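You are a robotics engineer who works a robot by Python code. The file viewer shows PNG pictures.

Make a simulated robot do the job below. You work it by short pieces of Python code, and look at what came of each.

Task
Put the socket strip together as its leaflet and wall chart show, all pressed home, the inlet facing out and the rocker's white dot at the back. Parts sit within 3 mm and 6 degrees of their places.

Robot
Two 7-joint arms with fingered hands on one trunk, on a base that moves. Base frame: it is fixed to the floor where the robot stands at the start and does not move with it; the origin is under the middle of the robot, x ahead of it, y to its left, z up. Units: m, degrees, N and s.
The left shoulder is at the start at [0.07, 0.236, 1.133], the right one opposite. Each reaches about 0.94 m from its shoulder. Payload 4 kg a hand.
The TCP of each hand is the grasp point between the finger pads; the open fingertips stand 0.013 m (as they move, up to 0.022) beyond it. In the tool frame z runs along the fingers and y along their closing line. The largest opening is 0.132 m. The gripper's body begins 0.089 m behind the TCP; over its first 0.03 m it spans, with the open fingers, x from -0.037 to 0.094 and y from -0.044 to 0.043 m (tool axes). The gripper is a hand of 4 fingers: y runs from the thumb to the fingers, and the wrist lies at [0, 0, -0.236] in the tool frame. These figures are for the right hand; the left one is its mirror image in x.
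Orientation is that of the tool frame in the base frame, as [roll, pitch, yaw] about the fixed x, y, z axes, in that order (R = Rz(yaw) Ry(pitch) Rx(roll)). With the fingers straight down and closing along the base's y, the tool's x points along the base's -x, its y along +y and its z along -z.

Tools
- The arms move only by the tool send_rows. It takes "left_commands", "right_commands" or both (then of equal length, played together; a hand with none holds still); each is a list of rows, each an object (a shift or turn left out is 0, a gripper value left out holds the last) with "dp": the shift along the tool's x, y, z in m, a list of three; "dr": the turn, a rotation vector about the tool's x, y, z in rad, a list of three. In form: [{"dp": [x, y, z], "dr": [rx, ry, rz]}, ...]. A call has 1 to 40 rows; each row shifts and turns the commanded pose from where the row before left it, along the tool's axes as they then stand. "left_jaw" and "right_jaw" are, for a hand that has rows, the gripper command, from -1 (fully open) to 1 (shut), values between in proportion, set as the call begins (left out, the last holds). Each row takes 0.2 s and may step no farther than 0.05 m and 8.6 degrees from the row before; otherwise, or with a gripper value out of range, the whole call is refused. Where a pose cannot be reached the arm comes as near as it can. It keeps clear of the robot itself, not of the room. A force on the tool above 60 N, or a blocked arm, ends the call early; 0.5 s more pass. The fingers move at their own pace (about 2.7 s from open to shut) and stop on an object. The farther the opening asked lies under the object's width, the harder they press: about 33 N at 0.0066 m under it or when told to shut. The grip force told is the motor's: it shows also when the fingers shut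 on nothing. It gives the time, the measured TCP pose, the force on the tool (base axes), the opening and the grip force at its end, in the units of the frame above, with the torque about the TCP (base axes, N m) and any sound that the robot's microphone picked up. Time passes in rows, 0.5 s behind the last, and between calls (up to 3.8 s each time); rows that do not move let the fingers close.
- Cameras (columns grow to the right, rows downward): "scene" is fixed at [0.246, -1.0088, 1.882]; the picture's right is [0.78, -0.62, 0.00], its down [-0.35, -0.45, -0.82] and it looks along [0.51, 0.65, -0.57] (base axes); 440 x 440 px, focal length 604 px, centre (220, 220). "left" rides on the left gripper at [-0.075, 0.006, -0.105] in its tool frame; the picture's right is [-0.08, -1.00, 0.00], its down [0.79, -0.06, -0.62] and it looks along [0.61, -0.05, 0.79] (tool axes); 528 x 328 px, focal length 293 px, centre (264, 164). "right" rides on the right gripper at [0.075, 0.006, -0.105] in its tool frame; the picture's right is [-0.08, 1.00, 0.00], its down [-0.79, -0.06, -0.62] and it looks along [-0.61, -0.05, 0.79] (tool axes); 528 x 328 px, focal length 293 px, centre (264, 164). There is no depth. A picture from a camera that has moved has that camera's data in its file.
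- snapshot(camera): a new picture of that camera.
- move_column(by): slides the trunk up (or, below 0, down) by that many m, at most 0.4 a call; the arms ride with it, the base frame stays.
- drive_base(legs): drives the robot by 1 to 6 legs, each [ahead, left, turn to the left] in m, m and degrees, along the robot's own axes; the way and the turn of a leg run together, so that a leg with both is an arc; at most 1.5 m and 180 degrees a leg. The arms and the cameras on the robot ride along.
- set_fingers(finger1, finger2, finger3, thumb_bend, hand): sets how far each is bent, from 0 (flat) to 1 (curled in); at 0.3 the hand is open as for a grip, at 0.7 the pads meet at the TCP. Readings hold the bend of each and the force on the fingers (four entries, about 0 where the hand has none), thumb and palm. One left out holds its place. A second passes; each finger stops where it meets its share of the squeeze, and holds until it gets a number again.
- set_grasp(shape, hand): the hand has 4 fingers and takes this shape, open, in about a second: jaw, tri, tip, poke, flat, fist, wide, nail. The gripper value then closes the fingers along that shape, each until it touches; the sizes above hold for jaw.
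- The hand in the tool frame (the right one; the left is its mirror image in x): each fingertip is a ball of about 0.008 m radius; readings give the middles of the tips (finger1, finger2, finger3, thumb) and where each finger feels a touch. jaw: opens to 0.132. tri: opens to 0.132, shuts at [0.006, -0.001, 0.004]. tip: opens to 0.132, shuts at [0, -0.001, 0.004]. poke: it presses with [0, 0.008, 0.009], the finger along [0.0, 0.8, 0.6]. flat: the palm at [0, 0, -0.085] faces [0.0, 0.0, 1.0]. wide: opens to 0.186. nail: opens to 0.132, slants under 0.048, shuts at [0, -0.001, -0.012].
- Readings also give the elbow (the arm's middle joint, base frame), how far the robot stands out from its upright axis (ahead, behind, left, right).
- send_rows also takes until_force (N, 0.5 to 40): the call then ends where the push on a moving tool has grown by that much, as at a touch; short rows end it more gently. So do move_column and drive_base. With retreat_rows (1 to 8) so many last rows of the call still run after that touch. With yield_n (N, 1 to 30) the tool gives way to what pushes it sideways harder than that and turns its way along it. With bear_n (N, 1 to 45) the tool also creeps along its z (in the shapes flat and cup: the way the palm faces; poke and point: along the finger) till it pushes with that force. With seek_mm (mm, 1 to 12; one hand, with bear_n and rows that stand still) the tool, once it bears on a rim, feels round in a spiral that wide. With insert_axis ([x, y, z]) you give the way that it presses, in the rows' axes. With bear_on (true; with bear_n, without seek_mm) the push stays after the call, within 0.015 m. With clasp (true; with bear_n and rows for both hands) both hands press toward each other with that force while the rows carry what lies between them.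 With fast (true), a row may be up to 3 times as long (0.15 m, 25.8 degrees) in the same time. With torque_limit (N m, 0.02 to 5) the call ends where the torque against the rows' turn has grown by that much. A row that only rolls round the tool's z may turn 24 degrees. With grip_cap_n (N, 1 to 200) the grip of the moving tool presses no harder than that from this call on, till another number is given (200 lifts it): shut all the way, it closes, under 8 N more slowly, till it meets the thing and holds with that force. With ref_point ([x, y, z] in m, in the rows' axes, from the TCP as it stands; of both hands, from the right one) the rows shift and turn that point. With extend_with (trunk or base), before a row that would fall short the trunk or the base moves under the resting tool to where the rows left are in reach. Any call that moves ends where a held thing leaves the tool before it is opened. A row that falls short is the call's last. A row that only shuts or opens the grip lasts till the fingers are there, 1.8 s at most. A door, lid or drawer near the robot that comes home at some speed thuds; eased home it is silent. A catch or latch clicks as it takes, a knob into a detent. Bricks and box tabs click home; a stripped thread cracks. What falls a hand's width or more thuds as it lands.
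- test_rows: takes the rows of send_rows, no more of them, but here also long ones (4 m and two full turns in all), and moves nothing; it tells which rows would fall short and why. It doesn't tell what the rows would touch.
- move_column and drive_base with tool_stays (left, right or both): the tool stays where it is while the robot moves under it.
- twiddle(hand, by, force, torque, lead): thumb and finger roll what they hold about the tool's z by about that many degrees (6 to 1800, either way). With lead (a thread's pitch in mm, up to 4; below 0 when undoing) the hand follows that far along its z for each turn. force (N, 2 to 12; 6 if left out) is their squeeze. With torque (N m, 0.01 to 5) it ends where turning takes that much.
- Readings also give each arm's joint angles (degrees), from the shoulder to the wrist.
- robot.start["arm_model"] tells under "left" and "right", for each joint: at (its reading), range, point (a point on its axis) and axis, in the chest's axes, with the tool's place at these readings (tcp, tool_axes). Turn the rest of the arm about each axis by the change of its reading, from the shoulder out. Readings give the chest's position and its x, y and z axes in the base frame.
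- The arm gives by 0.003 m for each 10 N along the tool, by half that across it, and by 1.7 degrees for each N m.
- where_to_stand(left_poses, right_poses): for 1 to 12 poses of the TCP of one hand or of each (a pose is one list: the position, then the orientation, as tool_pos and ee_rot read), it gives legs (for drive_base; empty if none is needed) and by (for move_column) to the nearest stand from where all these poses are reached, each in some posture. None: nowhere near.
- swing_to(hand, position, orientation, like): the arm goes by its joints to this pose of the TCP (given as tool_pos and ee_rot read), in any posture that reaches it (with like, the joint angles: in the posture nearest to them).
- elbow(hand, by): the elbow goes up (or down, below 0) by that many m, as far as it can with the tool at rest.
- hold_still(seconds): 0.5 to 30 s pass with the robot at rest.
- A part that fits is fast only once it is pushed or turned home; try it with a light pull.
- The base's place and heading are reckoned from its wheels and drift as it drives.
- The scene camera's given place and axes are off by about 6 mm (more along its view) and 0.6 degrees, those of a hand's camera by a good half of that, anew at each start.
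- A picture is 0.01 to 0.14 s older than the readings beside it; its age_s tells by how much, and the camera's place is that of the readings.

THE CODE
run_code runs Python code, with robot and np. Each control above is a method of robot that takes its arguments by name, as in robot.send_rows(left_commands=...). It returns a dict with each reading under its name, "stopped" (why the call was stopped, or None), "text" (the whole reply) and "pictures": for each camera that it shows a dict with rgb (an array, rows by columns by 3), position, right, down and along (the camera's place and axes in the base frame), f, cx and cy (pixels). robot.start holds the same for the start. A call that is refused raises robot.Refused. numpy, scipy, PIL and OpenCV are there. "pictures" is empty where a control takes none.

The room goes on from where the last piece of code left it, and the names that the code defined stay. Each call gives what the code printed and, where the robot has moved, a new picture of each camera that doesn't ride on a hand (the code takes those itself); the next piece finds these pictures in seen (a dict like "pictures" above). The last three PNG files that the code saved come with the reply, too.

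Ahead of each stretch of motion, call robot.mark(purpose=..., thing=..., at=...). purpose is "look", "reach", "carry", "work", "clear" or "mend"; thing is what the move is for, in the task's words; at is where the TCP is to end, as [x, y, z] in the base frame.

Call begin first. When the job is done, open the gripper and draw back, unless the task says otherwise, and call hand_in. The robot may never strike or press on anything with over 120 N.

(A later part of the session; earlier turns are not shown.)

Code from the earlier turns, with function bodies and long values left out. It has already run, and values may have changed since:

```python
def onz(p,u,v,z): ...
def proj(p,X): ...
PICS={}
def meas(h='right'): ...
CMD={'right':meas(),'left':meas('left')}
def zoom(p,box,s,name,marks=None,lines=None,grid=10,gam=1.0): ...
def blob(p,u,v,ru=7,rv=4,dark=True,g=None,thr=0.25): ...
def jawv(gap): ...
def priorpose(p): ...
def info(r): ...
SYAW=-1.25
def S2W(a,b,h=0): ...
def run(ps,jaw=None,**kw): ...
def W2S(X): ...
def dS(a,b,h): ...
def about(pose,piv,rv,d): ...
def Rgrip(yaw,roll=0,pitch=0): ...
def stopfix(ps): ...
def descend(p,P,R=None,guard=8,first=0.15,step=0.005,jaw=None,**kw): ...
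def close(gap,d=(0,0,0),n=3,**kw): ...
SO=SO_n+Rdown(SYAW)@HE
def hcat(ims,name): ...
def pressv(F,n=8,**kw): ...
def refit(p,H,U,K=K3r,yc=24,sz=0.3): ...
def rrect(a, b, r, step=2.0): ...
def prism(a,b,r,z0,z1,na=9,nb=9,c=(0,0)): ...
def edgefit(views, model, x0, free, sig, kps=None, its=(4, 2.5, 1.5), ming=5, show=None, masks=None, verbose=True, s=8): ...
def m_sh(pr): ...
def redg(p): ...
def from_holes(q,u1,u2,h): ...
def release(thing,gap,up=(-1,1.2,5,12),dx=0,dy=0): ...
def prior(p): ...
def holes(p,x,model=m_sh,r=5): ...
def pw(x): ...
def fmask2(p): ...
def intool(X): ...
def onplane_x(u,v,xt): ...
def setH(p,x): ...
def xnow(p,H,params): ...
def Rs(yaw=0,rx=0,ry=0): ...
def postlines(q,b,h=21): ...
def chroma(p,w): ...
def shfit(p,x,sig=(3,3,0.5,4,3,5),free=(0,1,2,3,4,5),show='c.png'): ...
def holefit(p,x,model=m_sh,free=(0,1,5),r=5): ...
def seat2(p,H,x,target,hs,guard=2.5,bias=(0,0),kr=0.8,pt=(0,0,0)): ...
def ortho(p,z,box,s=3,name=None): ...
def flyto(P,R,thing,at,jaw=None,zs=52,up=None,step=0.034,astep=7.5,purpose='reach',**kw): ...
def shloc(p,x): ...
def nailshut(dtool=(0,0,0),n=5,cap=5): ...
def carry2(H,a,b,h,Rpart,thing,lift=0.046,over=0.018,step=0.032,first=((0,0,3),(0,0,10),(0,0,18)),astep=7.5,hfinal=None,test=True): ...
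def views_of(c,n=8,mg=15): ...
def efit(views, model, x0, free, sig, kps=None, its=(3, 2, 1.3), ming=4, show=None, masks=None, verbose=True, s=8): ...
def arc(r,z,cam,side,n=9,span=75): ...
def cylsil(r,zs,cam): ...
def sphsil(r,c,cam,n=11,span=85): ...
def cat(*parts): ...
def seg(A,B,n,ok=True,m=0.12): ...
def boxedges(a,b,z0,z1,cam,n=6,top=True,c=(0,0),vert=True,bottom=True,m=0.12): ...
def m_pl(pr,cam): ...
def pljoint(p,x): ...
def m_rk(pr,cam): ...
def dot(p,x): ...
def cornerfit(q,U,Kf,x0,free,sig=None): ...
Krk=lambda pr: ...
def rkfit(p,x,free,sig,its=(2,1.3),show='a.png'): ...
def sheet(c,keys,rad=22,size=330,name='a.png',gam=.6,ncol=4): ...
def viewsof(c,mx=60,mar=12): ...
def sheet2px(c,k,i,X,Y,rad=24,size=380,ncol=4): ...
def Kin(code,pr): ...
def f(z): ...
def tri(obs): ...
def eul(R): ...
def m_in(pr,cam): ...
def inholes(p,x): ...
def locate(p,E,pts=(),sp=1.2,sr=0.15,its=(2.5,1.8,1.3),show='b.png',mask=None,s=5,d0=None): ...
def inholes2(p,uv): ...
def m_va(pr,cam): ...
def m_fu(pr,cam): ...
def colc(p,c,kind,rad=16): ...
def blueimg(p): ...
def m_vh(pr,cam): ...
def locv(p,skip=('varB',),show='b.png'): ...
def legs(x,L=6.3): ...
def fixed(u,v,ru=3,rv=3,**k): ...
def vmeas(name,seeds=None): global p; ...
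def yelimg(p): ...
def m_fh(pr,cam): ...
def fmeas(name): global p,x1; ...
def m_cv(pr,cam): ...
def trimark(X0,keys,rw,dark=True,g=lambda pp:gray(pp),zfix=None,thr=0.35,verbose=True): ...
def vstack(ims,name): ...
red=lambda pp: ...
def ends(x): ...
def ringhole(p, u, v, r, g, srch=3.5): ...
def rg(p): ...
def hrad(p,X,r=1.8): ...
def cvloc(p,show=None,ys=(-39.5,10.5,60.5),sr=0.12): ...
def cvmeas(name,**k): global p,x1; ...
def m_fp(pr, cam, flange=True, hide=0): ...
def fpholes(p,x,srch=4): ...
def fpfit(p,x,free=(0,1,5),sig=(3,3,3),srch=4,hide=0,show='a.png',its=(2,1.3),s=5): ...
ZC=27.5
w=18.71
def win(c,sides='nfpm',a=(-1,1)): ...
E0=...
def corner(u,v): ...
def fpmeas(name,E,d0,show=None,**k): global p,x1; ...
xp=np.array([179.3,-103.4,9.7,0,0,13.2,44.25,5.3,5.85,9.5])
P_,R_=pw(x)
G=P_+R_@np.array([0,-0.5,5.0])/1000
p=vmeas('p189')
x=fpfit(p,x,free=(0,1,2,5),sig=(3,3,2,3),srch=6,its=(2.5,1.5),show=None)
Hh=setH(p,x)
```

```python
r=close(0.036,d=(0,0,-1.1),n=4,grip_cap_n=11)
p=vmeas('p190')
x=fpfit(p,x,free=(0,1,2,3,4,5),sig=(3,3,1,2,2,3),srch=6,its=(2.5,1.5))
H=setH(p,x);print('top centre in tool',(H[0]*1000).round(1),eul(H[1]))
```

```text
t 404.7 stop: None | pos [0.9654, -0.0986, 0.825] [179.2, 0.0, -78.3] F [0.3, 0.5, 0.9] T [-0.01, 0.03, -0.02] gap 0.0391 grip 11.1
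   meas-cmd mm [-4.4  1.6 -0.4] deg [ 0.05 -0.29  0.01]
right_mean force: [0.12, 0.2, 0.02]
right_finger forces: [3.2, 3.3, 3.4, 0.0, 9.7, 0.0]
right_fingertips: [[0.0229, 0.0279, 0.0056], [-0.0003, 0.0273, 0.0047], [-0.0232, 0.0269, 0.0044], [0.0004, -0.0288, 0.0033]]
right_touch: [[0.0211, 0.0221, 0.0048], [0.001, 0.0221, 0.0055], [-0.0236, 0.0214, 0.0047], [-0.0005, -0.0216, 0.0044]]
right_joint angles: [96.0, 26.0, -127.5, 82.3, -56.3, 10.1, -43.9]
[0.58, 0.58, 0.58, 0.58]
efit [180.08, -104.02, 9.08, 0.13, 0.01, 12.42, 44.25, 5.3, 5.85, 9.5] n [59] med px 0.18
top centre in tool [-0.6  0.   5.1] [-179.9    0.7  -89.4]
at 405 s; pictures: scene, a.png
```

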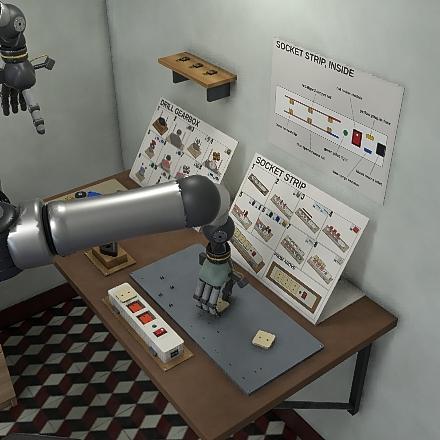

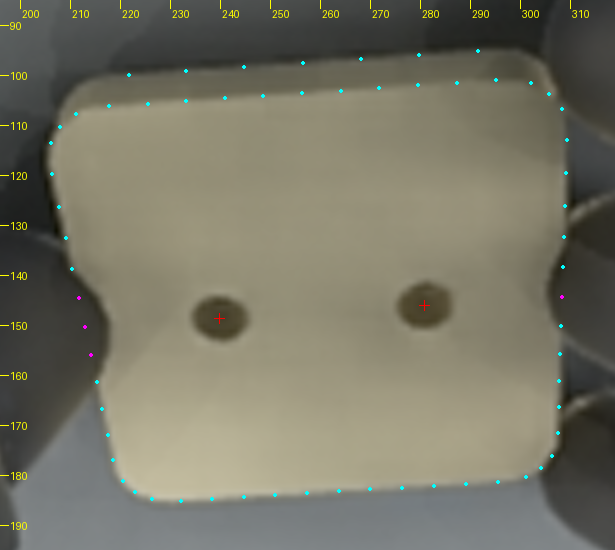

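```python
r=carry2(H,2.8,-1.4,42.5,Rs(0),'beige face plate',lift=0.045,over=0.010,hfinal=36)
p=vmeas('p191')
x1=xnow(p,H,x[6:]);print(x1.round(2))
zoom(p,(0,0,528,328),2.4,'b.png',grid=0)
```

```text
t 408.1 stop: None | pos [0.786, 0.01, 0.8569] [179.2, 0.2, -90.7] F [0.8, 0.5, 0.2] T [0.02, 0.02, 0.0] gap 0.0391 grip 11.2
   meas-cmd mm [-4.5  2.2 -1.5] deg [ 0.32  0.08 -0.04]
right_finger forces: [3.3, 3.3, 3.7, 0.1, 10.5, 0.0]
right_fingertips: [[0.0229, 0.0279, 0.0056], [-0.0003, 0.0273, 0.0047], [-0.0232, 0.0269, 0.0044], [0.0004, -0.0288, 0.0033]]
right_touch: [[0.0212, 0.0223, 0.0049], [-0.0002, 0.0209, 0.0046], [-0.0227, 0.0215, 0.0049], [0.0006, -0.0232, 0.0048]]
right_joint angles: [96.2, 24.5, -118.0, 118.8, -64.6, -6.2, 2.4]
[-1.34  1.35 41.73  0.34  0.07 -0.02 44.25  5.3   5.85  9.5 ]
at 408 s; pictures: scene, b.png
```

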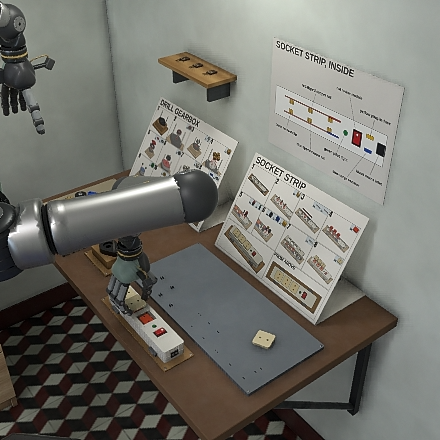

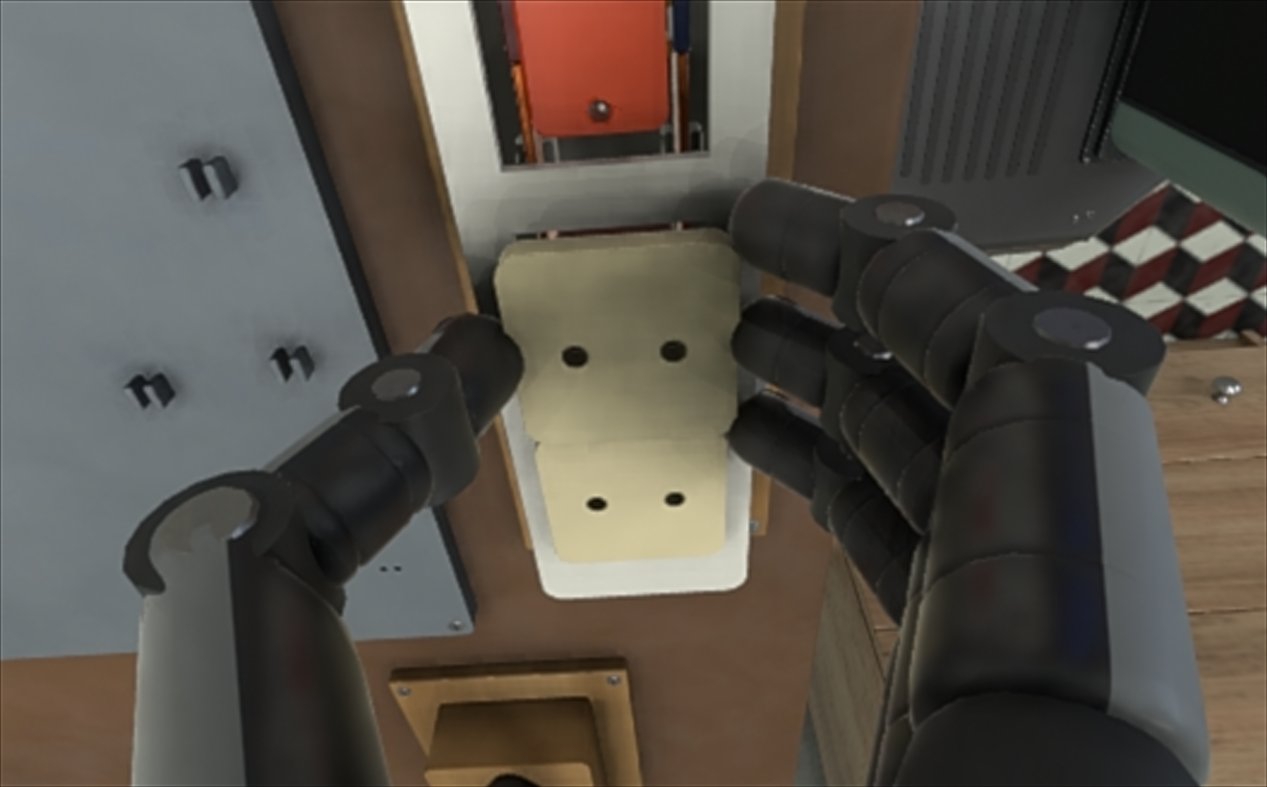

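```python
E2=[seg((s*w,-58,ZC),(s*w,-33,ZC),8,m=0) for s in(-1,1)]+[seg((-w,-50+w,ZC),(w,-50+w,ZC),12,True,.08)]+[seg((s*29.17,-58,ZC),(s*29.17,-28,ZC),9,m=0) for s in(-1,1)]+[seg((s*29.17,48,ZC),(s*29.17,88,ZC),8,m=0) for s in(-1,1)]+[seg((-20,94.97,ZC),(20,94.97,ZC),10)]
pts=[((w,-50+w,ZC),corner(501/2.4,171/2.4)),((-w,-50+w,ZC),corner(709/2.4,155/2.4))]
locate(p,E2,pts,show=None);d0=W2S(p['T'][0])-W2S(priorpose(p)[0])
locate(p,E2,(),show='b.png',s=3,d0=d0,its=(1.6,1.3))
print('window 2 near edge px',proj(p['q'],S2W(0,-w,ZC))*2.4,'plate 1 holes',[W2S(onz(p['q'],u/2.4,v/2.4,SO[2]+0.033)).round(1) for u,v in((596,504),(675,499))])
x1=xnow(p,H,x[6:]);print(x1.round(2))
x1=fpfit(p,x1,free=(0,1,2,3,4,5),sig=(2,2,.5,1,1,2),srch=4)
```

```text
efit [-1.46, 1.25, 47.3, 0.27, -0.0, -0.04] n [67] med px 0.11
TCP [-1.02  0.23 46.26] corr [ 0.21 -0.51 -0.52]
efit [-1.49, 1.31, 47.25, 0.27, -0.04, -0.04] n [67] med px 0.11
TCP [-0.99  0.17 46.31] corr [ 0.24 -0.58 -0.47]
window 2 near edge px [611.3562 229.683 ] plate 1 holes [array([ 9.8, 50.4, 33. ]), array([-9.7, 50.3, 33. ])]
[-1.1   0.75 41.26  0.07  0.11  0.02 44.25  5.3   5.85  9.5 ]
efit [-0.86, 1.01, 40.92, 1.54, -0.0, -0.22, 44.25, 5.3, 5.85, 9.5] n [53] med px 0.22
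at 408 s; pictures: b.png, a.png
```

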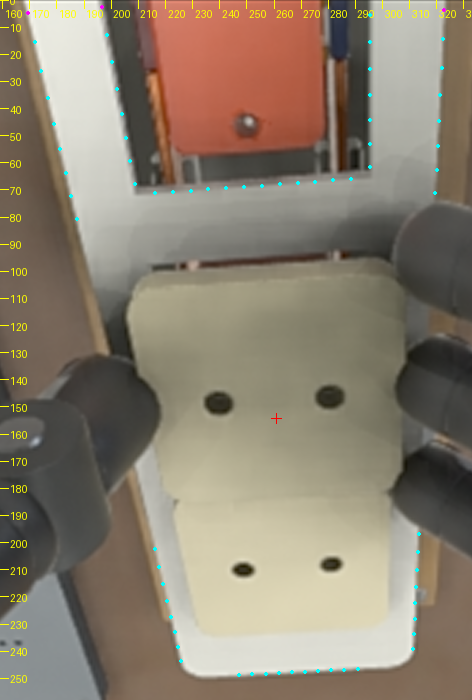

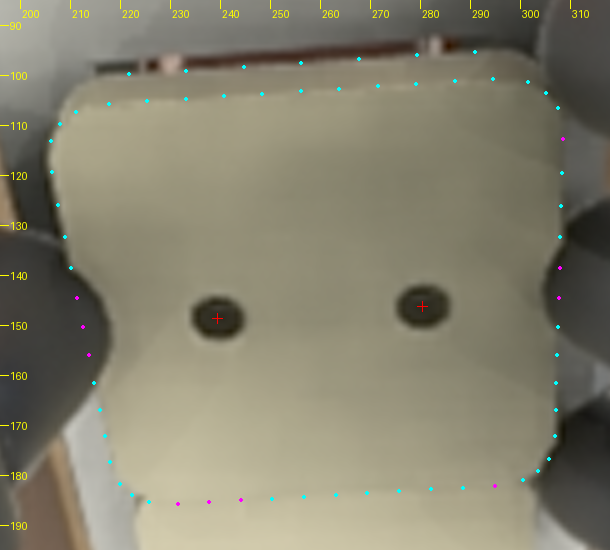

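```python
x1=fpfit(p,xnow(p,H,x[6:]),free=(0,1,5),sig=(2,2,2),srch=4,show=None)
x=x1.copy();H=setH(p,x)
P0,R0_=CMD['right']
ps=[(P0+dS(0.55,-0.55,-h),R0_) for h in (0.8,2.4,3.2)]
r=run(ps,until_force=3);info(r)
if r['stopped']: stopfix(ps)
def fpmeas(name,E,d0,show=None,free=(0,1,5),sig=(2,2,2)):
    global p,x1
    p=vmeas(name);locate(p,E,(),show=None,d0=d0,its=(3.5,2.5));d=W2S(p['T'][0])-W2S(priorpose(p)[0])
    locate(p,E,(),show=show,s=3,d0=d,its=(1.6,1.3))
    x1=xnow(p,H,x[6:]);print(x1.round(2))
    x1=fpfit(p,x1,free=free,sig=sig,srch=4,show=None)
fpmeas('p192',E2,(0.4,-0.6,-0.7),show='b.png')
```

```text
efit [-0.91, 0.74, 41.26, 0.07, 0.11, -0.32, 44.25, 5.3, 5.85, 9.5] n [51] med px 0.23
t 409.1 stop: None | pos [0.7869, 0.0104, 0.8551] [179.2, 0.2, -90.7] F [0.3, -0.5, 0.4] T [0.0, 0.01, 0.04] gap 0.0391 grip 10.9
   meas-cmd mm [-4.1  3.2 -0.1] deg [ 0.32  0.08 -0.04]
right_finger forces: [4.7, 3.6, 3.8, 0.0, 10.9, 0.1]
right_fingertips: [[0.0235, 0.0269, 0.0049], [0.0003, 0.0269, 0.005], [-0.0232, 0.0269, 0.0044], [-0.0008, -0.0305, 0.0026]]
right_touch: [[0.022, 0.0234, 0.0068], [0.0001, 0.0223, 0.0063], [-0.0231, 0.0216, 0.0044], [0.0, -0.0234, 0.0038]]
right_joint angles: [95.8, 24.5, -118.2, 118.4, -64.4, -6.5, 2.0]
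efit [-1.86, 1.23, 44.49, 0.14, -0.02, -0.04] n [69] med px 0.13
TCP [ 0.05 -0.3  43.08] corr [ 0.94 -0.79 -0.71]
efit [-1.87, 1.24, 44.45, 0.16, -0.04, -0.04] n [69] med px 0.1
TCP [ 0.07 -0.31 43.12] corr [ 0.95 -0.8  -0.67]
[ 0.14  0.28 38.07  0.19  0.14 -0.3  44.25  5.3   5.85  9.5 ]
efit [0.14, 0.31, 38.07, 0.19, 0.14, -0.25, 44.25, 5.3, 5.85, 9.5] n [58] med px 0.21
at 409 s; pictures: scene, b.png
```

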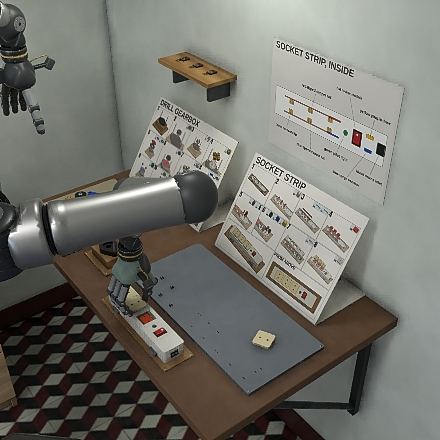

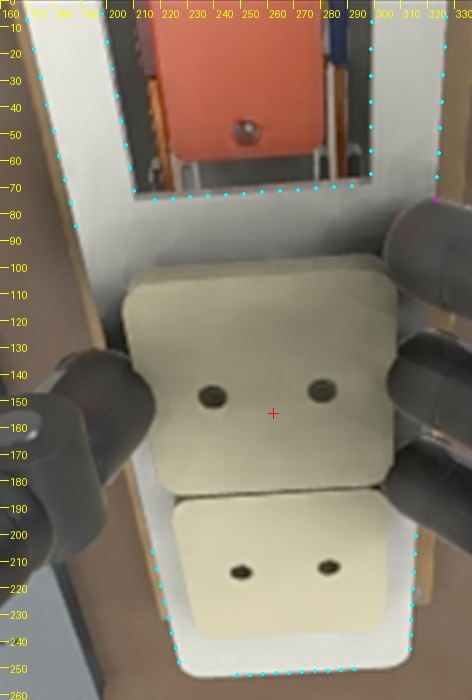

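```python
x=x1.copy();H=setH(p,x)
P0,R0_=CMD['right']
ps=[(P0+dS(0,-0.2,-h),R0_) for h in (0.8,1.8,2.8,3.6)]
r=run(ps,until_force=6);info(r)
if r['stopped']: stopfix(ps)
fpmeas('p193',E2,(0.6,-0.6,-0.7),free=(0,1,2,3,4,5),sig=(2,2,.7,1,1,2))
```

```text
t 410.4 stop: stopped in row 4 (right hand): the force on the tool changed by as much as was asked; the commanded pose now lies on the row's line, as far along as the tool got | pos [0.7862, 0.0096, 0.8541] [179.1, 0.2, -90.7] F [0.4, -0.2, 0.3] T [0.03, 0.0, 0.0] gap 0.0391 grip 10.7
   meas-cmd mm [-4.8  2.6  2.5] deg [ 0.32  0.18 -0.04]
right_finger forces: [3.5, 3.4, 3.6, 0.0, 10.5, 0.0]
right_fingertips: [[0.0235, 0.0269, 0.0049], [0.0003, 0.0269, 0.005], [-0.0232, 0.0269, 0.0044], [-0.0008, -0.0305, 0.0026]]
right_touch: [[0.0205, 0.0217, 0.0062], [-0.0004, 0.0208, 0.0054], [-0.023, 0.0205, 0.0045], [-0.0001, -0.0232, 0.0041]]
right_joint angles: [95.8, 24.5, -118.1, 118.3, -64.5, -6.4, 1.9]
stopped in row 4 (right hand): the force on the tool changed by as much as was asked; the commanded pose now lies on the row's line, as far along as the tool got
efit [-2.67, -0.12, 45.85, 0.25, -0.02, -0.02] n [70] med px 0.1
TCP [ 0.63 -0.49 43.13] corr [ 1.65 -0.22 -1.36]
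efit [-2.67, -0.1, 45.86, 0.24, -0.01, -0.02] n [68] med px 0.1
TCP [ 0.63 -0.52 43.12] corr [ 1.64 -0.25 -1.37]
[ 0.7   0.1  38.07  0.07  0.14 -0.26 44.25  5.3   5.85  9.5 ]
efit [0.76, 0.28, 37.8, 0.83, 0.25, -0.19, 44.25, 5.3, 5.85, 9.5] n [58] med px 0.18
at 410 s; pictures: scene
```

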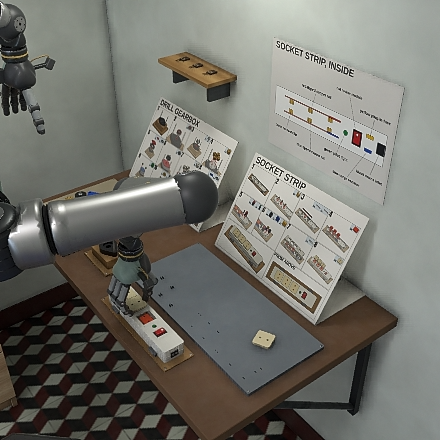

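```python
x=x1.copy();H=setH(p,x)
P0,R0_=CMD['right']
r=run([(P0+dS(-0.4,0,0),R0_)]);info(r)
fpmeas('p194',E2,(1.2,-0.4,-1.0),free=(0,1,5),sig=(2,2,2))
```

```text
t 410.6 stop: None | pos [0.786, 0.0096, 0.8541] [179.2, 0.2, -90.7] F [0.6, -0.6, 0.3] T [-0.02, 0.02, -0.02] gap 0.0391 grip 10.6
   meas-cmd mm [-4.6  2.6  0. ] deg [ 0.32  0.08 -0.04]
right_finger forces: [3.7, 3.4, 3.7, 0.0, 10.5, 0.0]
right_fingertips: [[0.0235, 0.0269, 0.0049], [0.0003, 0.0269, 0.005], [-0.0232, 0.0269, 0.0044], [-0.0008, -0.0305, 0.0026]]
right_touch: [[0.021, 0.0225, 0.0069], [-0.0002, 0.0209, 0.0046], [-0.0235, 0.021, 0.0058], [0.0001, -0.0226, 0.0042]]
right_joint angles: [95.8, 24.6, -118.1, 118.3, -64.5, -6.4, 1.9]
efit [-2.7, -0.14, 45.86, 0.19, -0.03, -0.04] n [70] med px 0.11
TCP [ 0.22 -0.45 43.14] corr [ 1.46 -0.19 -1.36]
efit [-2.7, -0.13, 45.87, 0.18, -0.03, -0.04] n [68] med px 0.1
TCP [ 0.22 -0.46 43.14] corr [ 1.45 -0.2  -1.36]
[ 0.36  0.34 37.82  0.9   0.2  -0.17 44.25  5.3   5.85  9.5 ]
efit [0.36, 0.33, 37.82, 0.9, 0.2, -0.23, 44.25, 5.3, 5.85, 9.5] n [58] med px 0.18
at 411 s; pictures: scene
```

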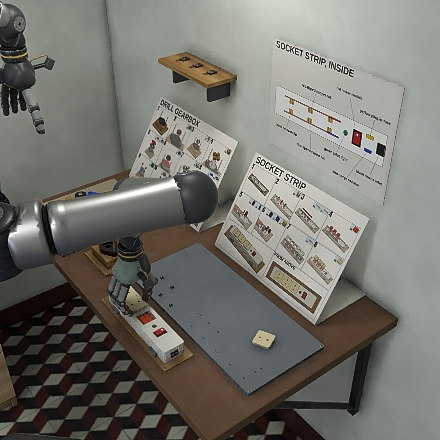

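```python
x=x1.copy();H=setH(p,x)
P0,R0_=CMD['right'];Pu=np.array([P0[0],P0[1],meas()[0][2]])
robot.mark(purpose='work',thing='beige face plate',at=[float(v) for v in Pu+dS(0,0,4)])
ps=[(Pu+dS(0,0,h),R0_) for h in (0,1.5,6,10.5)]+[(Pu+dS(-1,-1,12.5),R0_)]
r=run(ps,jaw=jawv(0.047));info(r)
p=vmeas('p195');locate(p,E2,(),show=None,d0=(1,-0.6,-1),its=(3.5,2.5,1.5))
x1=fpfit(p,np.r_[0,0,34.5,0,0,0,x[6:]],free=(0,1,2,3,4,5),sig=(.5,.5,3,3,3,2),srch=4,its=(3,2,1.3))
zoom(p,(160,50,340,250),4.5,'b.png',grid=0,gam=.8)
```

```text
t 412.7 stop: None | pos [0.7846, 0.0081, 0.8665] [179.2, 0.3, -90.7] F [-0.3, 0.2, -0.4] T [0.0, 0.0, 0.0] gap 0.047 grip 0.1
   meas-cmd mm [-5.   2.  -0.1] deg [ 0.42  0.07 -0.04]
right_finger forces: [0.0, 0.0, 0.1, 0.0, 0.0, 0.0]
right_fingertips: [[0.0221, 0.0321, 0.0049], [-0.0001, 0.0322, 0.005], [-0.0224, 0.0316, 0.0048], [-0.0008, -0.0325, 0.0025]]
right_joint angles: [97.1, 25.4, -117.2, 119.8, -65.4, -5.4, 2.7]
efit [-3.43, -1.16, 56.32, 0.21, -0.0, -0.04] n [70] med px 0.1
TCP [-0.9  -2.34 55.78] corr [ 1.25 -0.62 -0.27]
efit [-0.14, -0.36, 34.64, 0.49, 0.39, 0.76, 44.25, 5.3, 5.85, 9.5] n [57] med px 0.21
at 413 s; pictures: scene, a.png, b.png
```

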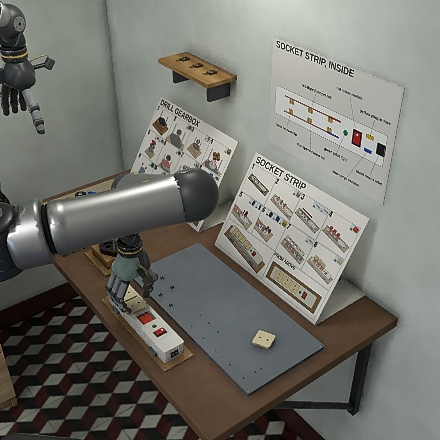

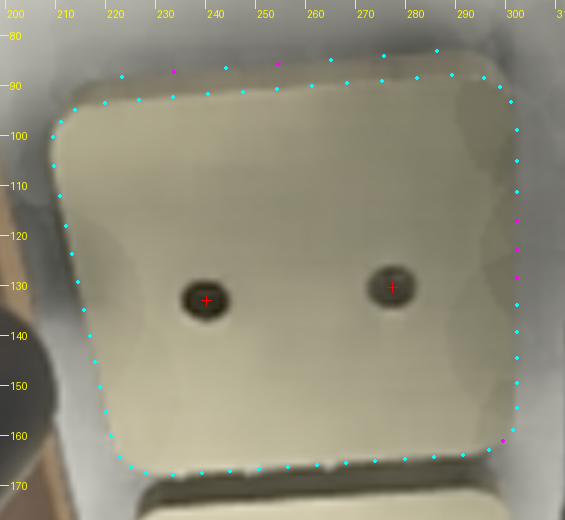

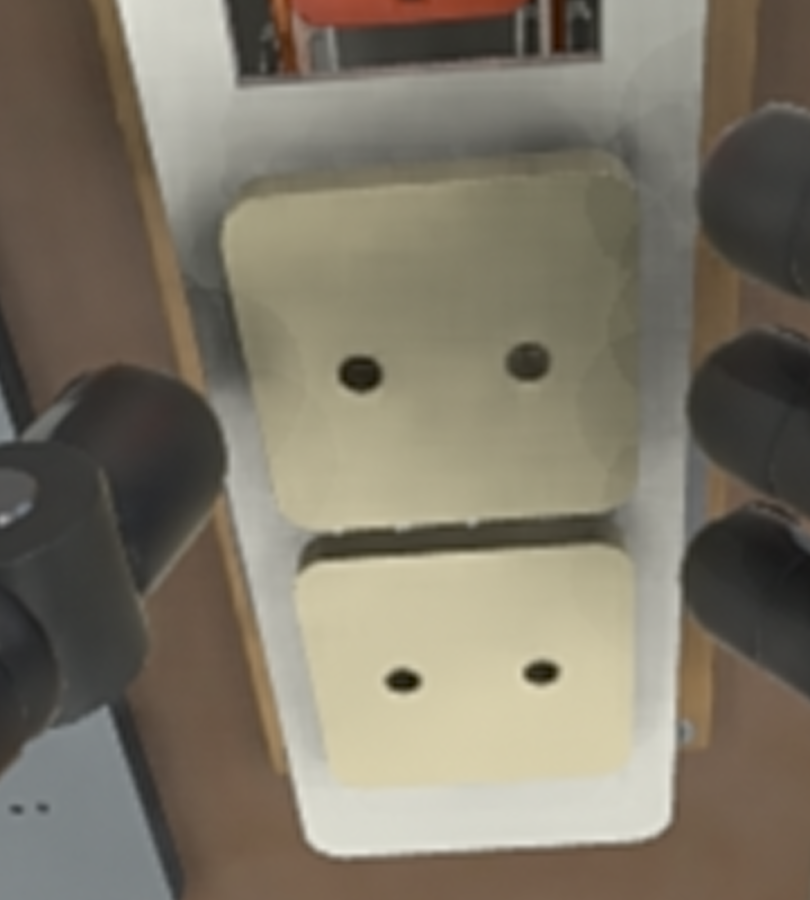

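```python
x=x1.copy()
P0,R0_=CMD['right']
ps=[(P0+dS(d,0.5,h),R0_) for d,h in ((-1,-0.5),(-2,-1.5),(-3,-2.5),(-3.5,-3),(-3.5,-3.5))]
r=run(ps,jaw=jawv(0.003),grip_cap_n=12);info(r)
r=pressv(14,8)
```

```text
t 414.2 stop: None | pos [0.7828, 0.0089, 0.862] [179.2, 0.2, -90.7] F [-0.6, 0.0, -1.1] T [0.0, -0.03, -0.04] gap 0.0118 grip 0.0
   meas-cmd mm [-3.3  2.3 -1.1] deg [ 0.32  0.08 -0.04]
right_finger forces: [0.0, 0.1, 0.0, 0.0, 0.0, 0.0]
right_fingertips: [[0.0229, 0.0141, 0.0044], [0.0001, 0.0115, 0.006], [-0.0232, 0.0126, 0.0055], [0.0001, -0.0167, 0.003]]
right_joint angles: [96.5, 25.0, -117.4, 119.9, -65.3, -6.1, 3.1]
t 416.0 stop: None | pos [0.783, 0.0085, 0.8588] [179.8, 0.1, -90.7] F [-0.1, -1.1, 14.7] T [-0.03, -0.06, 0.05] gap 0.0065 grip 4.5
   meas-cmd mm [-3.1  1.9 -4.3] deg [ 0.21 -0.52 -0.04]
right_mean force: [0.29, -0.83, 11.57]
right_finger forces: [0.0, 8.1, 0.0, 0.0, 8.0, 0.0]
right_fingertips: [[0.023, 0.008, 0.0031], [0.0008, 0.0087, 0.0035], [-0.0228, 0.0077, 0.0037], [-0.0004, -0.0096, 0.0023]]
right_touch: [-, [0.0021, 0.0076, 0.013], -, [0.0013, -0.0119, 0.0124]]
right_joint angles: [96.0, 24.9, -117.6, 119.7, -65.2, -7.0, 3.0]
heard: snap
at 416 s; pictures: scene
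```

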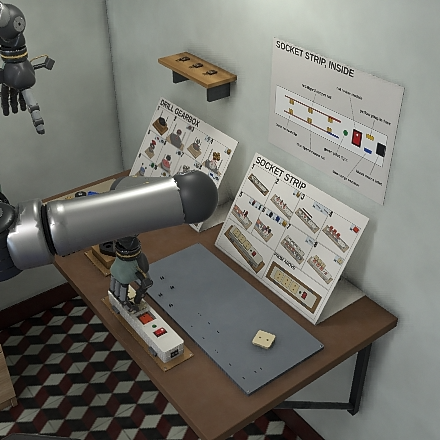

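```python
hcat([ortho(PICS[k],9.7,(160,235,-305,-230),s=5) for k in ['p169','p48','p18']],'b.png')
```

```text
at 416 s; pictures: b.png
```

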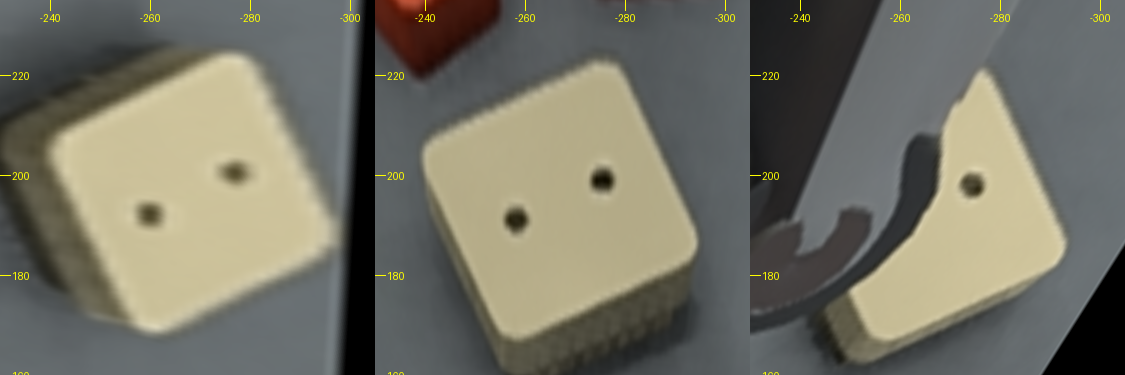

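```python
r=release('beige face plate',0.057,up=(2,7,13));assert not r['stopped']
p=vmeas('p196');locate(p,E2,(),show=None,d0=(1,-0.6,-1),its=(3.5,2.5,1.5))
x1=fpfit(p,np.r_[0,0,33.3,0,0,0,x[6:]],free=(0,1,2,3,4,5),sig=(.5,.5,3,3,3,2),srch=4,its=(3,2,1.3))
xp=np.array([195.2,-266.9,9.7,0,0,-65.3,44.25,5.3,5.85,9.5])
G=S2W(195.2,-266.9,15.0)
r=flyto(G+dS(3.5,-1.0,21),Rgrip(SYAW+24.7,1.0),'beige face plate',G,zs=62,grip_cap_n=14)
p=vmeas('p197')
x=fpfit(p,xp,free=(0,1,2,5),sig=(3,3,2,3),srch=8,its=(2.5,1.5),show=None)
zoom(p,(0,0,528,328),2,'b.png',grid=0)
```

```text
t 417.1 stop: None | pos [0.7823, 0.0092, 0.8732] [179.4, 0.1, -90.8] F [-0.2, 0.7, -0.1] T [0.02, -0.02, 0.01] gap 0.0561 grip 0.1
   meas-cmd mm [-3.8  2.6  1.4] deg [ 0.22 -0.12 -0.14]
right_finger forces: [0.0, 0.0, 0.0, 0.0, 0.0, 0.1]
right_fingertips: [[0.0223, 0.0362, 0.0049], [0.0002, 0.0359, 0.005], [-0.0225, 0.0356, 0.0053], [0.0006, -0.0385, 0.004]]
right_joint angles: [97.4, 25.4, -116.4, 120.9, -66.3, -5.4, 3.9]
efit [-6.64, -0.8, 64.07, 0.2, -0.03, -0.03] n [67] med px 0.1
TCP [-3.94 -1.89 60.67] corr [ 1.34 -0.58 -1.7 ]
efit [-0.01, -0.05, 33.37, 0.36, 0.39, 0.81, 44.25, 5.3, 5.85, 9.5] n [57] med px 0.18
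t 420.2 stop: None | pos [0.9755, -0.2613, 0.8466] [179.1, 0.0, -156.7] F [0.1, -0.4, 0.2] T [0.0, 0.01, -0.01] gap 0.0566 grip 0.1
   meas-cmd mm [-5.   1.  -0.2] deg [-0.09 -0.04 -0.15]
right_finger forces: [0.0, 0.0, 0.1, 0.1, 0.0, 0.1]
right_fingertips: [[0.0223, 0.0362, 0.0049], [0.0002, 0.0359, 0.005], [-0.0225, 0.0356, 0.0053], [0.0006, -0.0385, 0.004]]
right_joint angles: [93.5, 44.4, -119.3, 75.5, -64.1, 9.8, 9.5]
efit [196.15, -266.19, 9.77, 0.0, 0.0, -64.07, 44.25, 5.3, 5.85, 9.5] n [63] med px 0.11
at 420 s; pictures: scene, a.png, b.png
```

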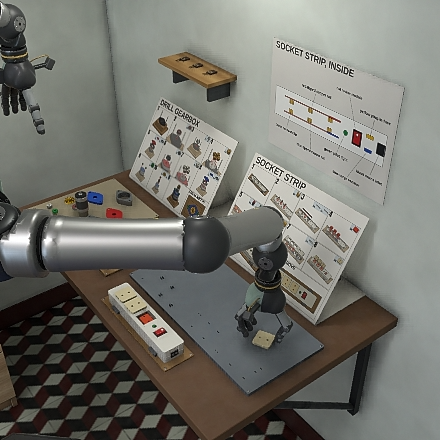

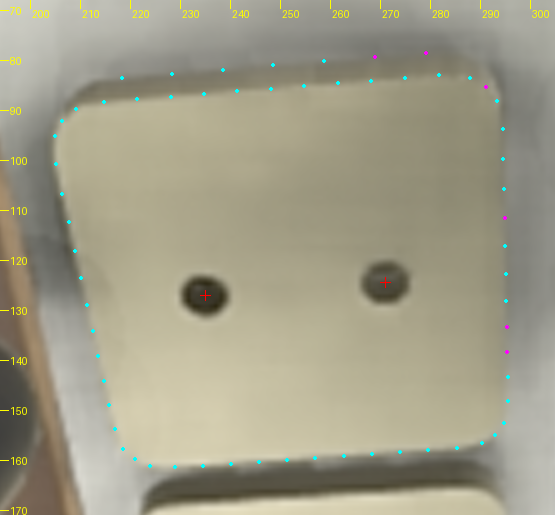

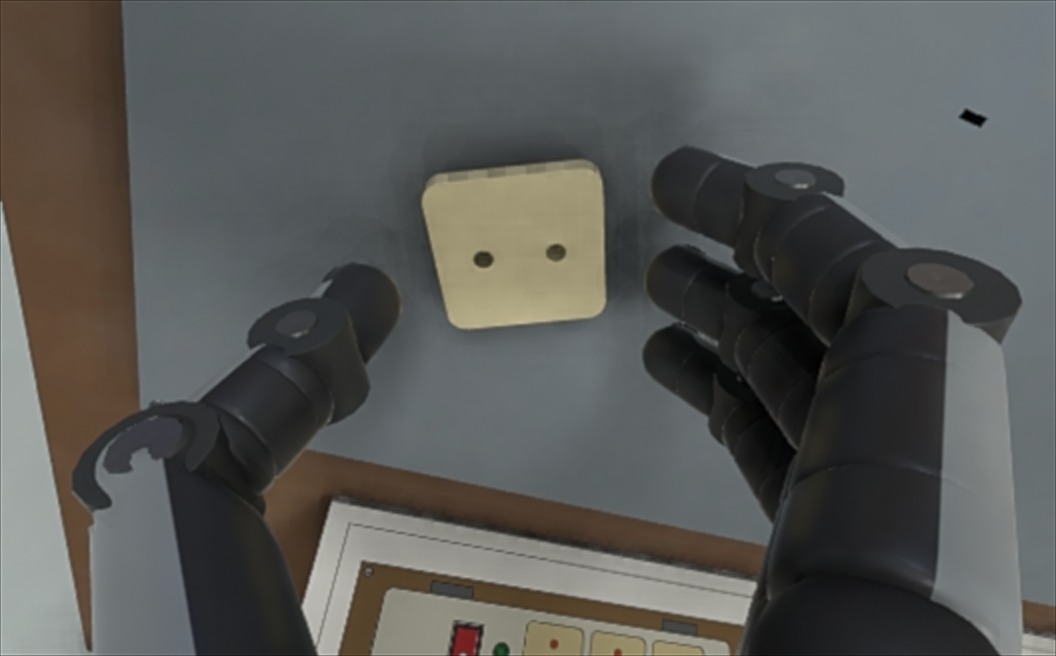

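```python
P_,R_=pw(x);G=P_+R_@np.array([0,-0.5,4.9])/1000
r=descend(p,G,Rgrip(SYAW+90+x[5],1.4),guard=3,jaw=jawv(0.053))
p=vmeas('p198')
x=fpfit(p,x,free=(0,1,2,5),sig=(3,3,2,3),srch=6,its=(2.5,1.5),show=None)
Hh=setH(p,x);print('top centre in tool',(Hh[0]*1000).round(1),eul(Hh[1]))
```

```text
t 422.6 stop: None | pos [0.9779, -0.2597, 0.8269] [178.4, 0.2, -155.2] F [-0.4, -0.2, 0.5] T [0.05, 0.02, -0.03] gap 0.0535 grip 0.0
   meas-cmd mm [-4.2  2.2  0.4] deg [ 0.23 -0.19  0.08]
right_finger forces: [0.0, 0.1, 0.0, 0.0, 0.0, 0.1]
right_fingertips: [[0.0221, 0.0353, 0.0052], [-0.0007, 0.0337, 0.0047], [-0.0233, 0.0357, 0.0046], [0.0002, -0.036, 0.0041]]
right_joint angles: [91.1, 43.2, -119.5, 72.9, -62.0, 10.3, 7.3]
efit [195.97, -266.93, 9.84, 0.0, 0.0, -64.13, 44.25, 5.3, 5.85, 9.5] n [63] med px 0.12
top centre in tool [ 0.6 -0.6  6.3] [179.7   1.6 -89.8]
at 423 s; pictures: scene
```

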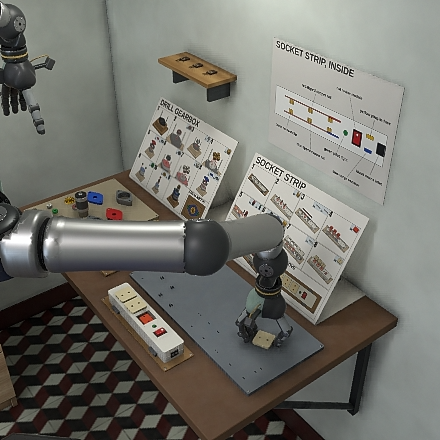

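```python
d=CMD['right'][1]@np.array([0.8,-0.3,0.9])
r=close(0.036,d=d,n=4,grip_cap_n=11)
p=vmeas('p199')
x=fpfit(p,x,free=(0,1,2,3,4,5),sig=(3,3,1,2,2,3),srch=6,its=(2.5,1.5))
H=setH(p,x);print('top centre in tool',(H[0]*1000).round(1),eul(H[1]))
```

```text
t 423.8 stop: None | pos [0.9758, -0.2598, 0.8256] [178.4, 0.1, -155.2] F [-0.9, -0.9, 0.0] T [-0.03, 0.0, -0.02] gap 0.0407 grip 11.0
   meas-cmd mm [-5.7  2.7 -0. ] deg [ 0.19 -0.09  0.08]
right_mean force: [0.08, -0.12, 0.19]
right_finger forces: [3.0, 2.7, 3.0, 0.0, 8.6, 0.0]
right_fingertips: [[0.0227, 0.0276, 0.0051], [-0.0001, 0.028, 0.0054], [-0.023, 0.0281, 0.0051], [-0.0004, -0.0289, 0.0034]]
right_touch: [[0.0225, 0.0223, 0.0049], [0.0, 0.0216, 0.0047], [-0.0212, 0.0222, 0.005], [-0.0007, -0.0214, 0.0025]]
right_joint angles: [91.0, 43.4, -119.4, 73.2, -61.9, 10.1, 7.4]
[0.58, 0.58, 0.58, 0.58]
efit [194.16, -264.92, 10.07, 0.29, -0.6, -64.11, 44.25, 5.3, 5.85, 9.5] n [59] med px 0.18
top centre in tool [-0.1  0.5  5.1] [-179.9    2.2  -89.8]
at 424 s; pictures: scene, a.png
```

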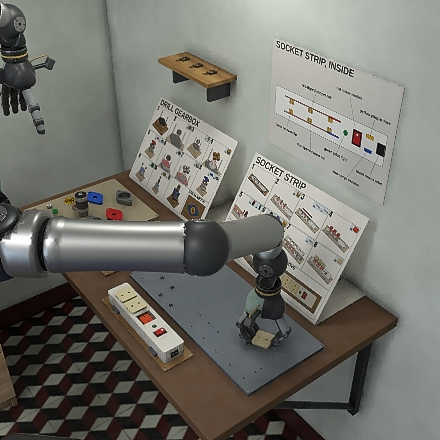

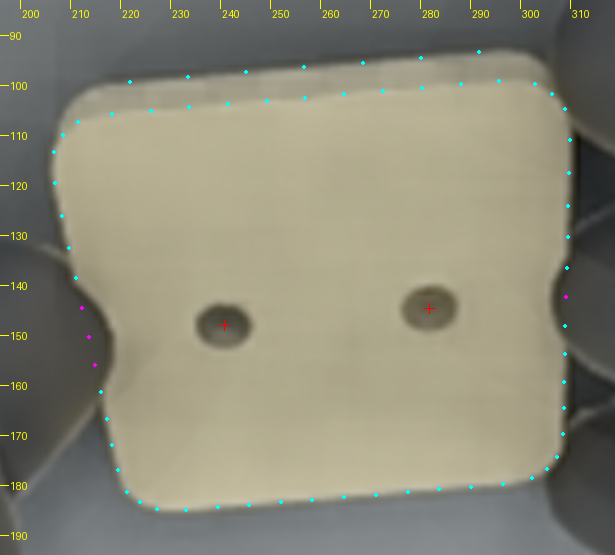

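```python
r=carry2(H,3.3,-51.9,42.0,Rs(0),'beige face plate',lift=0.047,over=0.010,hfinal=37)
p=vmeas('p200')
x1=xnow(p,H,x[6:]);print(x1.round(2))
zoom(p,(0,0,528,328),2.4,'b.png',grid=0)
```

```text
t 428.1 stop: None | pos [0.786, -0.0412, 0.8585] [177.7, 0.0, -91.2] F [-0.8, 1.2, -0.8] T [-0.01, -0.02, -0.04] gap 0.0395 grip 11.0
   meas-cmd mm [-4.5  1.1  0.6] deg [ 0.11  0.12 -0.18]
right_finger forces: [3.2, 3.1, 3.2, 0.1, 9.5, 0.0]
right_fingertips: [[0.0227, 0.0276, 0.0051], [-0.0001, 0.028, 0.0054], [-0.023, 0.0281, 0.0051], [-0.0004, -0.0289, 0.0034]]
right_touch: [[0.0216, 0.0218, 0.0044], [-0.0005, 0.0222, 0.0049], [-0.0218, 0.0208, 0.0051], [-0.0003, -0.022, 0.0035]]
right_joint angles: [97.0, 33.2, -119.2, 120.7, -65.2, -5.3, -4.0]
[ -1.07 -51.22  42.94   0.15   0.15  -0.19  44.25   5.3    5.85   9.5 ]
at 428 s; pictures: scene, b.png
```

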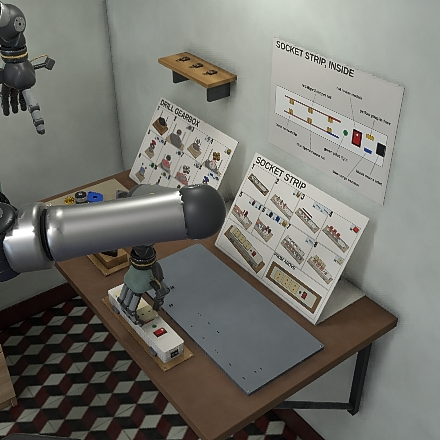

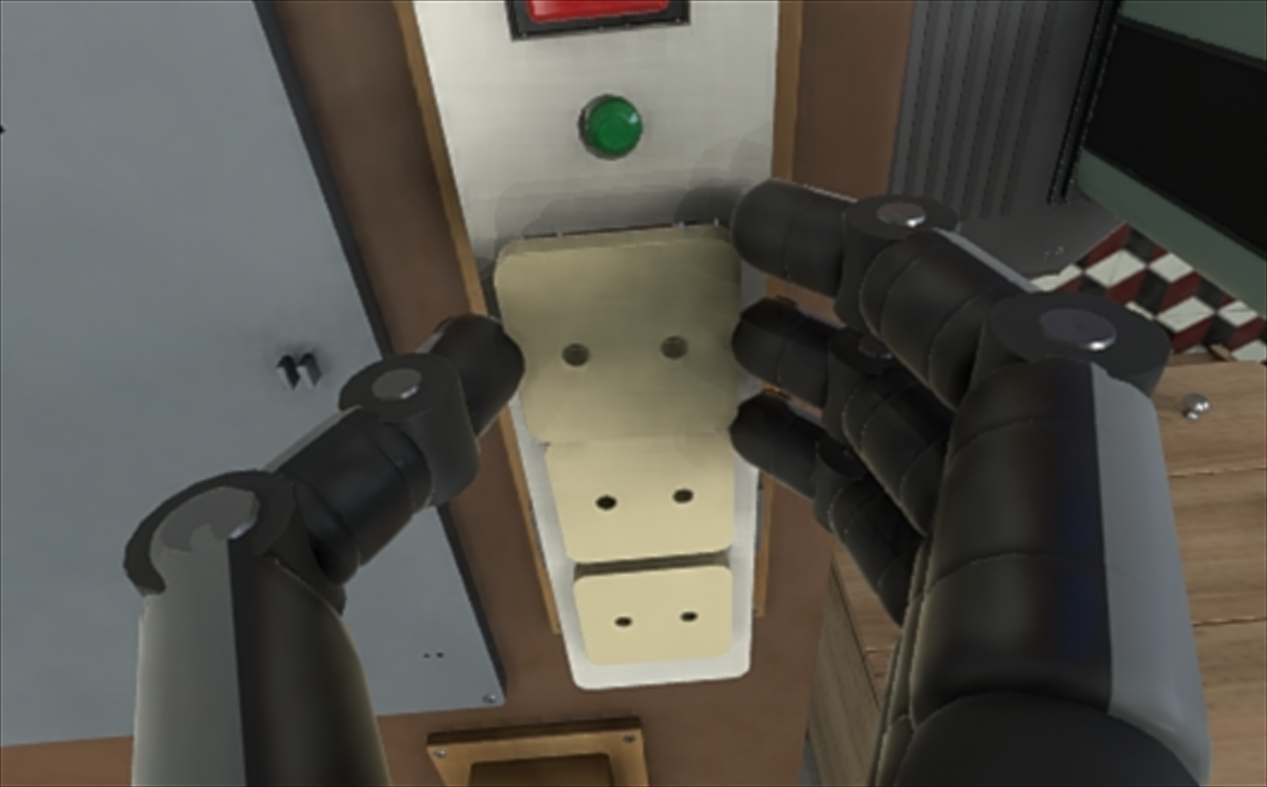

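```python
an=np.linspace(0,2*np.pi,14,endpoint=False)
E3=[seg((s*29.17,-110,ZC),(s*29.17,-78,ZC),10,m=0) for s in(-1,1)]+[seg((s*29.17,0,ZC),(s*29.17,88,ZC),12,m=0) for s in(-1,1)]+[seg((-20,94.97,ZC),(20,94.97,ZC),10),(np.c_[5.52*np.cos(an),-88.1+5.52*np.sin(an),0*an+ZC],np.c_[-np.sin(an),np.cos(an),0*an],np.ones(14,bool))]
def meas3(name=None,free=(0,1,5),sig=(2,2,2),show=None):
    global p,x1
    if name: p=vmeas(name)
    g=p['f32'][...,0].astype(np.float32)
    pts=[(X,(lambda u,v,X=X:blob(p,*ringhole(p,u+2,v+1,hrad(p,X,2.5),g,4.5),6,5,g=g,thr=.45))) for X in[(9.5,0.08,33.37),(-9.5,-0.18,33.37)]]
    locate(p,E3,pts,show=show,s=3,its=(2.5,1.6,1.3))
    x1=xnow(p,H,x[6:]);print(x1.round(2))
    x1=fpfit(p,x1,free=free,sig=sig,srch=4,show=None)
meas3(show='b.png')
print('window near edge px',proj(p['q'],S2W(0,-50-w,ZC))*2.4)
```

```text
efit [-1.92, -51.88, 48.13, 0.17, -0.04, -0.08] n [65] med px 0.1
TCP [  1.19 -50.81  47.93] corr [ 1.57  0.5  -0.1 ]
[  0.49 -50.7   42.84  -0.02   0.19  -0.11  44.25   5.3    5.85   9.5 ]
efit [0.91, -50.67, 42.84, -0.02, 0.19, -0.6, 44.25, 5.3, 5.85, 9.5] n [51] med px 0.29
window near edge px [619.5055 230.2815]
at 428 s; pictures: b.png
```

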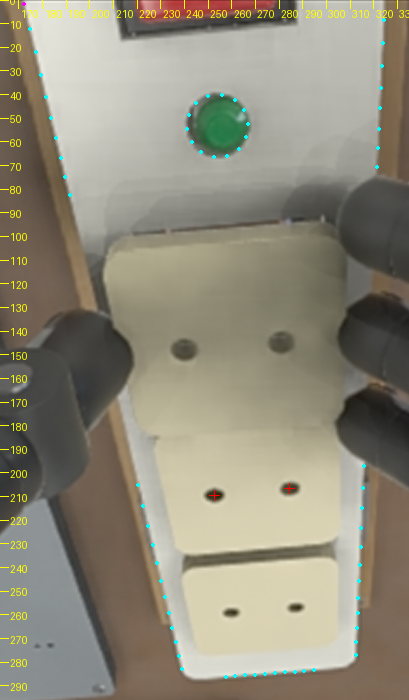

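```python
x=x1.copy();H=setH(p,x)
P0,R0_=CMD['right']
ps=[about((P0,R0_),P0,np.array([0,0,0.4]),dS(-0.6,0.3,-h)) for h in (1,3,4.4)]
r=run(ps,until_force=3);info(r)
if r['stopped']: stopfix(ps)
meas3('p201',show='b.png')
```

```text
t 429.2 stop: None | pos [0.7859, -0.0406, 0.8557] [177.6, 0.0, -90.7] F [-1.5, 0.0, -0.1] T [-0.02, 0.02, -0.01] gap 0.0395 grip 11.0
   meas-cmd mm [-4.   1.3  2.2] deg [ 0.11  0.22 -0.08]
right_finger forces: [3.2, 3.0, 3.3, 0.0, 9.8, 0.0]
right_fingertips: [[0.0227, 0.0276, 0.0051], [-0.0001, 0.028, 0.0054], [-0.023, 0.0281, 0.0051], [-0.0004, -0.0289, 0.0034]]
right_touch: [[0.0224, 0.0227, 0.0046], [-0.0001, 0.022, 0.0053], [-0.0225, 0.0212, 0.0052], [0.0003, -0.0233, 0.0044]]
right_joint angles: [96.4, 32.9, -119.5, 120.2, -64.8, -5.8, -4.8]
efit [-1.44, -50.38, 46.49, 0.13, -0.05, -0.07] n [64] med px 0.1
TCP [  0.66 -50.47  42.68] corr [ 1.05 -0.07 -1.9 ]
[  0.37 -50.33  37.59  -0.06   0.25  -0.08  44.25   5.3    5.85   9.5 ]
efit [0.39, -50.36, 37.59, -0.06, 0.25, -0.07, 44.25, 5.3, 5.85, 9.5] n [53] med px 0.18
at 429 s; pictures: scene, b.png
```

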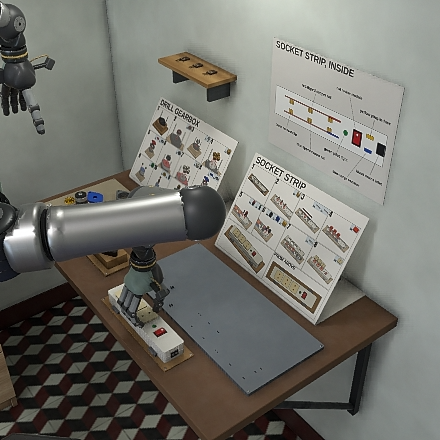

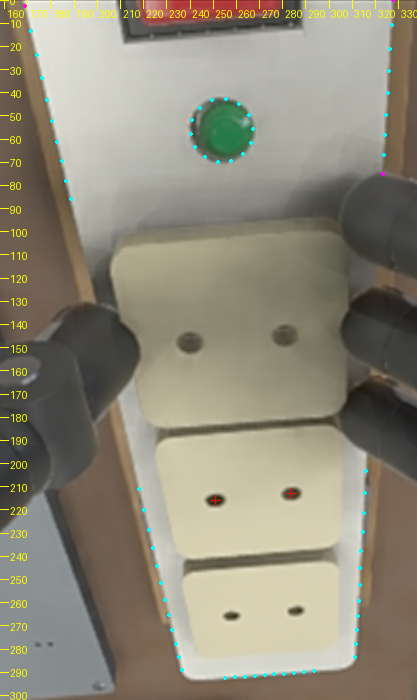

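```python
x=x1.copy();H=setH(p,x)
P0,R0_=CMD['right']
ps=[(P0+dS(-0.3,0.2,-h),R0_) for h in (0.3,1.2,2.2)]
r=run(ps,until_force=3);info(r)
if r['stopped']: stopfix(ps)
meas3('p202')
```

```text
t 430.5 stop: stopped in row 3 (right hand): the force on the tool changed by as much as was asked; the commanded pose now lies on the row's line, as far along as the tool got | pos [0.7845, -0.0395, 0.8543] [177.7, 0.0, -90.7] F [0.7, -0.6, 0.5] T [-0.01, -0.04, -0.03] gap 0.0395 grip 10.7
   meas-cmd mm [-5.1  2.2  3. ] deg [ 0.11  0.12 -0.08]
right_finger forces: [3.4, 3.2, 3.3, 0.0, 10.5, 0.0]
right_fingertips: [[0.0227, 0.0276, 0.0051], [-0.0001, 0.028, 0.0054], [-0.023, 0.0281, 0.0051], [-0.0004, -0.0289, 0.0034]]
right_touch: [[0.0222, 0.0227, 0.0054], [0.0002, 0.0219, 0.005], [-0.0222, 0.0218, 0.0048], [0.0002, -0.0232, 0.0035]]
right_joint angles: [96.3, 32.9, -119.4, 120.3, -64.9, -5.9, -4.6]
stopped in row 3 (right hand): the force on the tool changed by as much as was asked; the commanded pose now lies on the row's line, as far along as the tool got
efit [-2.89, -49.31, 43.93, 0.18, -0.06, -0.02] n [65] med px 0.1
TCP [  0.38 -49.92  42.26] corr [ 1.63 -0.34 -0.83]
[  0.13 -49.81  37.17  -0.06   0.17  -0.11  44.25   5.3    5.85   9.5 ]
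efit [0.05, -49.8, 37.17, -0.06, 0.17, -0.05, 44.25, 5.3, 5.85, 9.5] n [55] med px 0.2
at 431 s; pictures: scene
```

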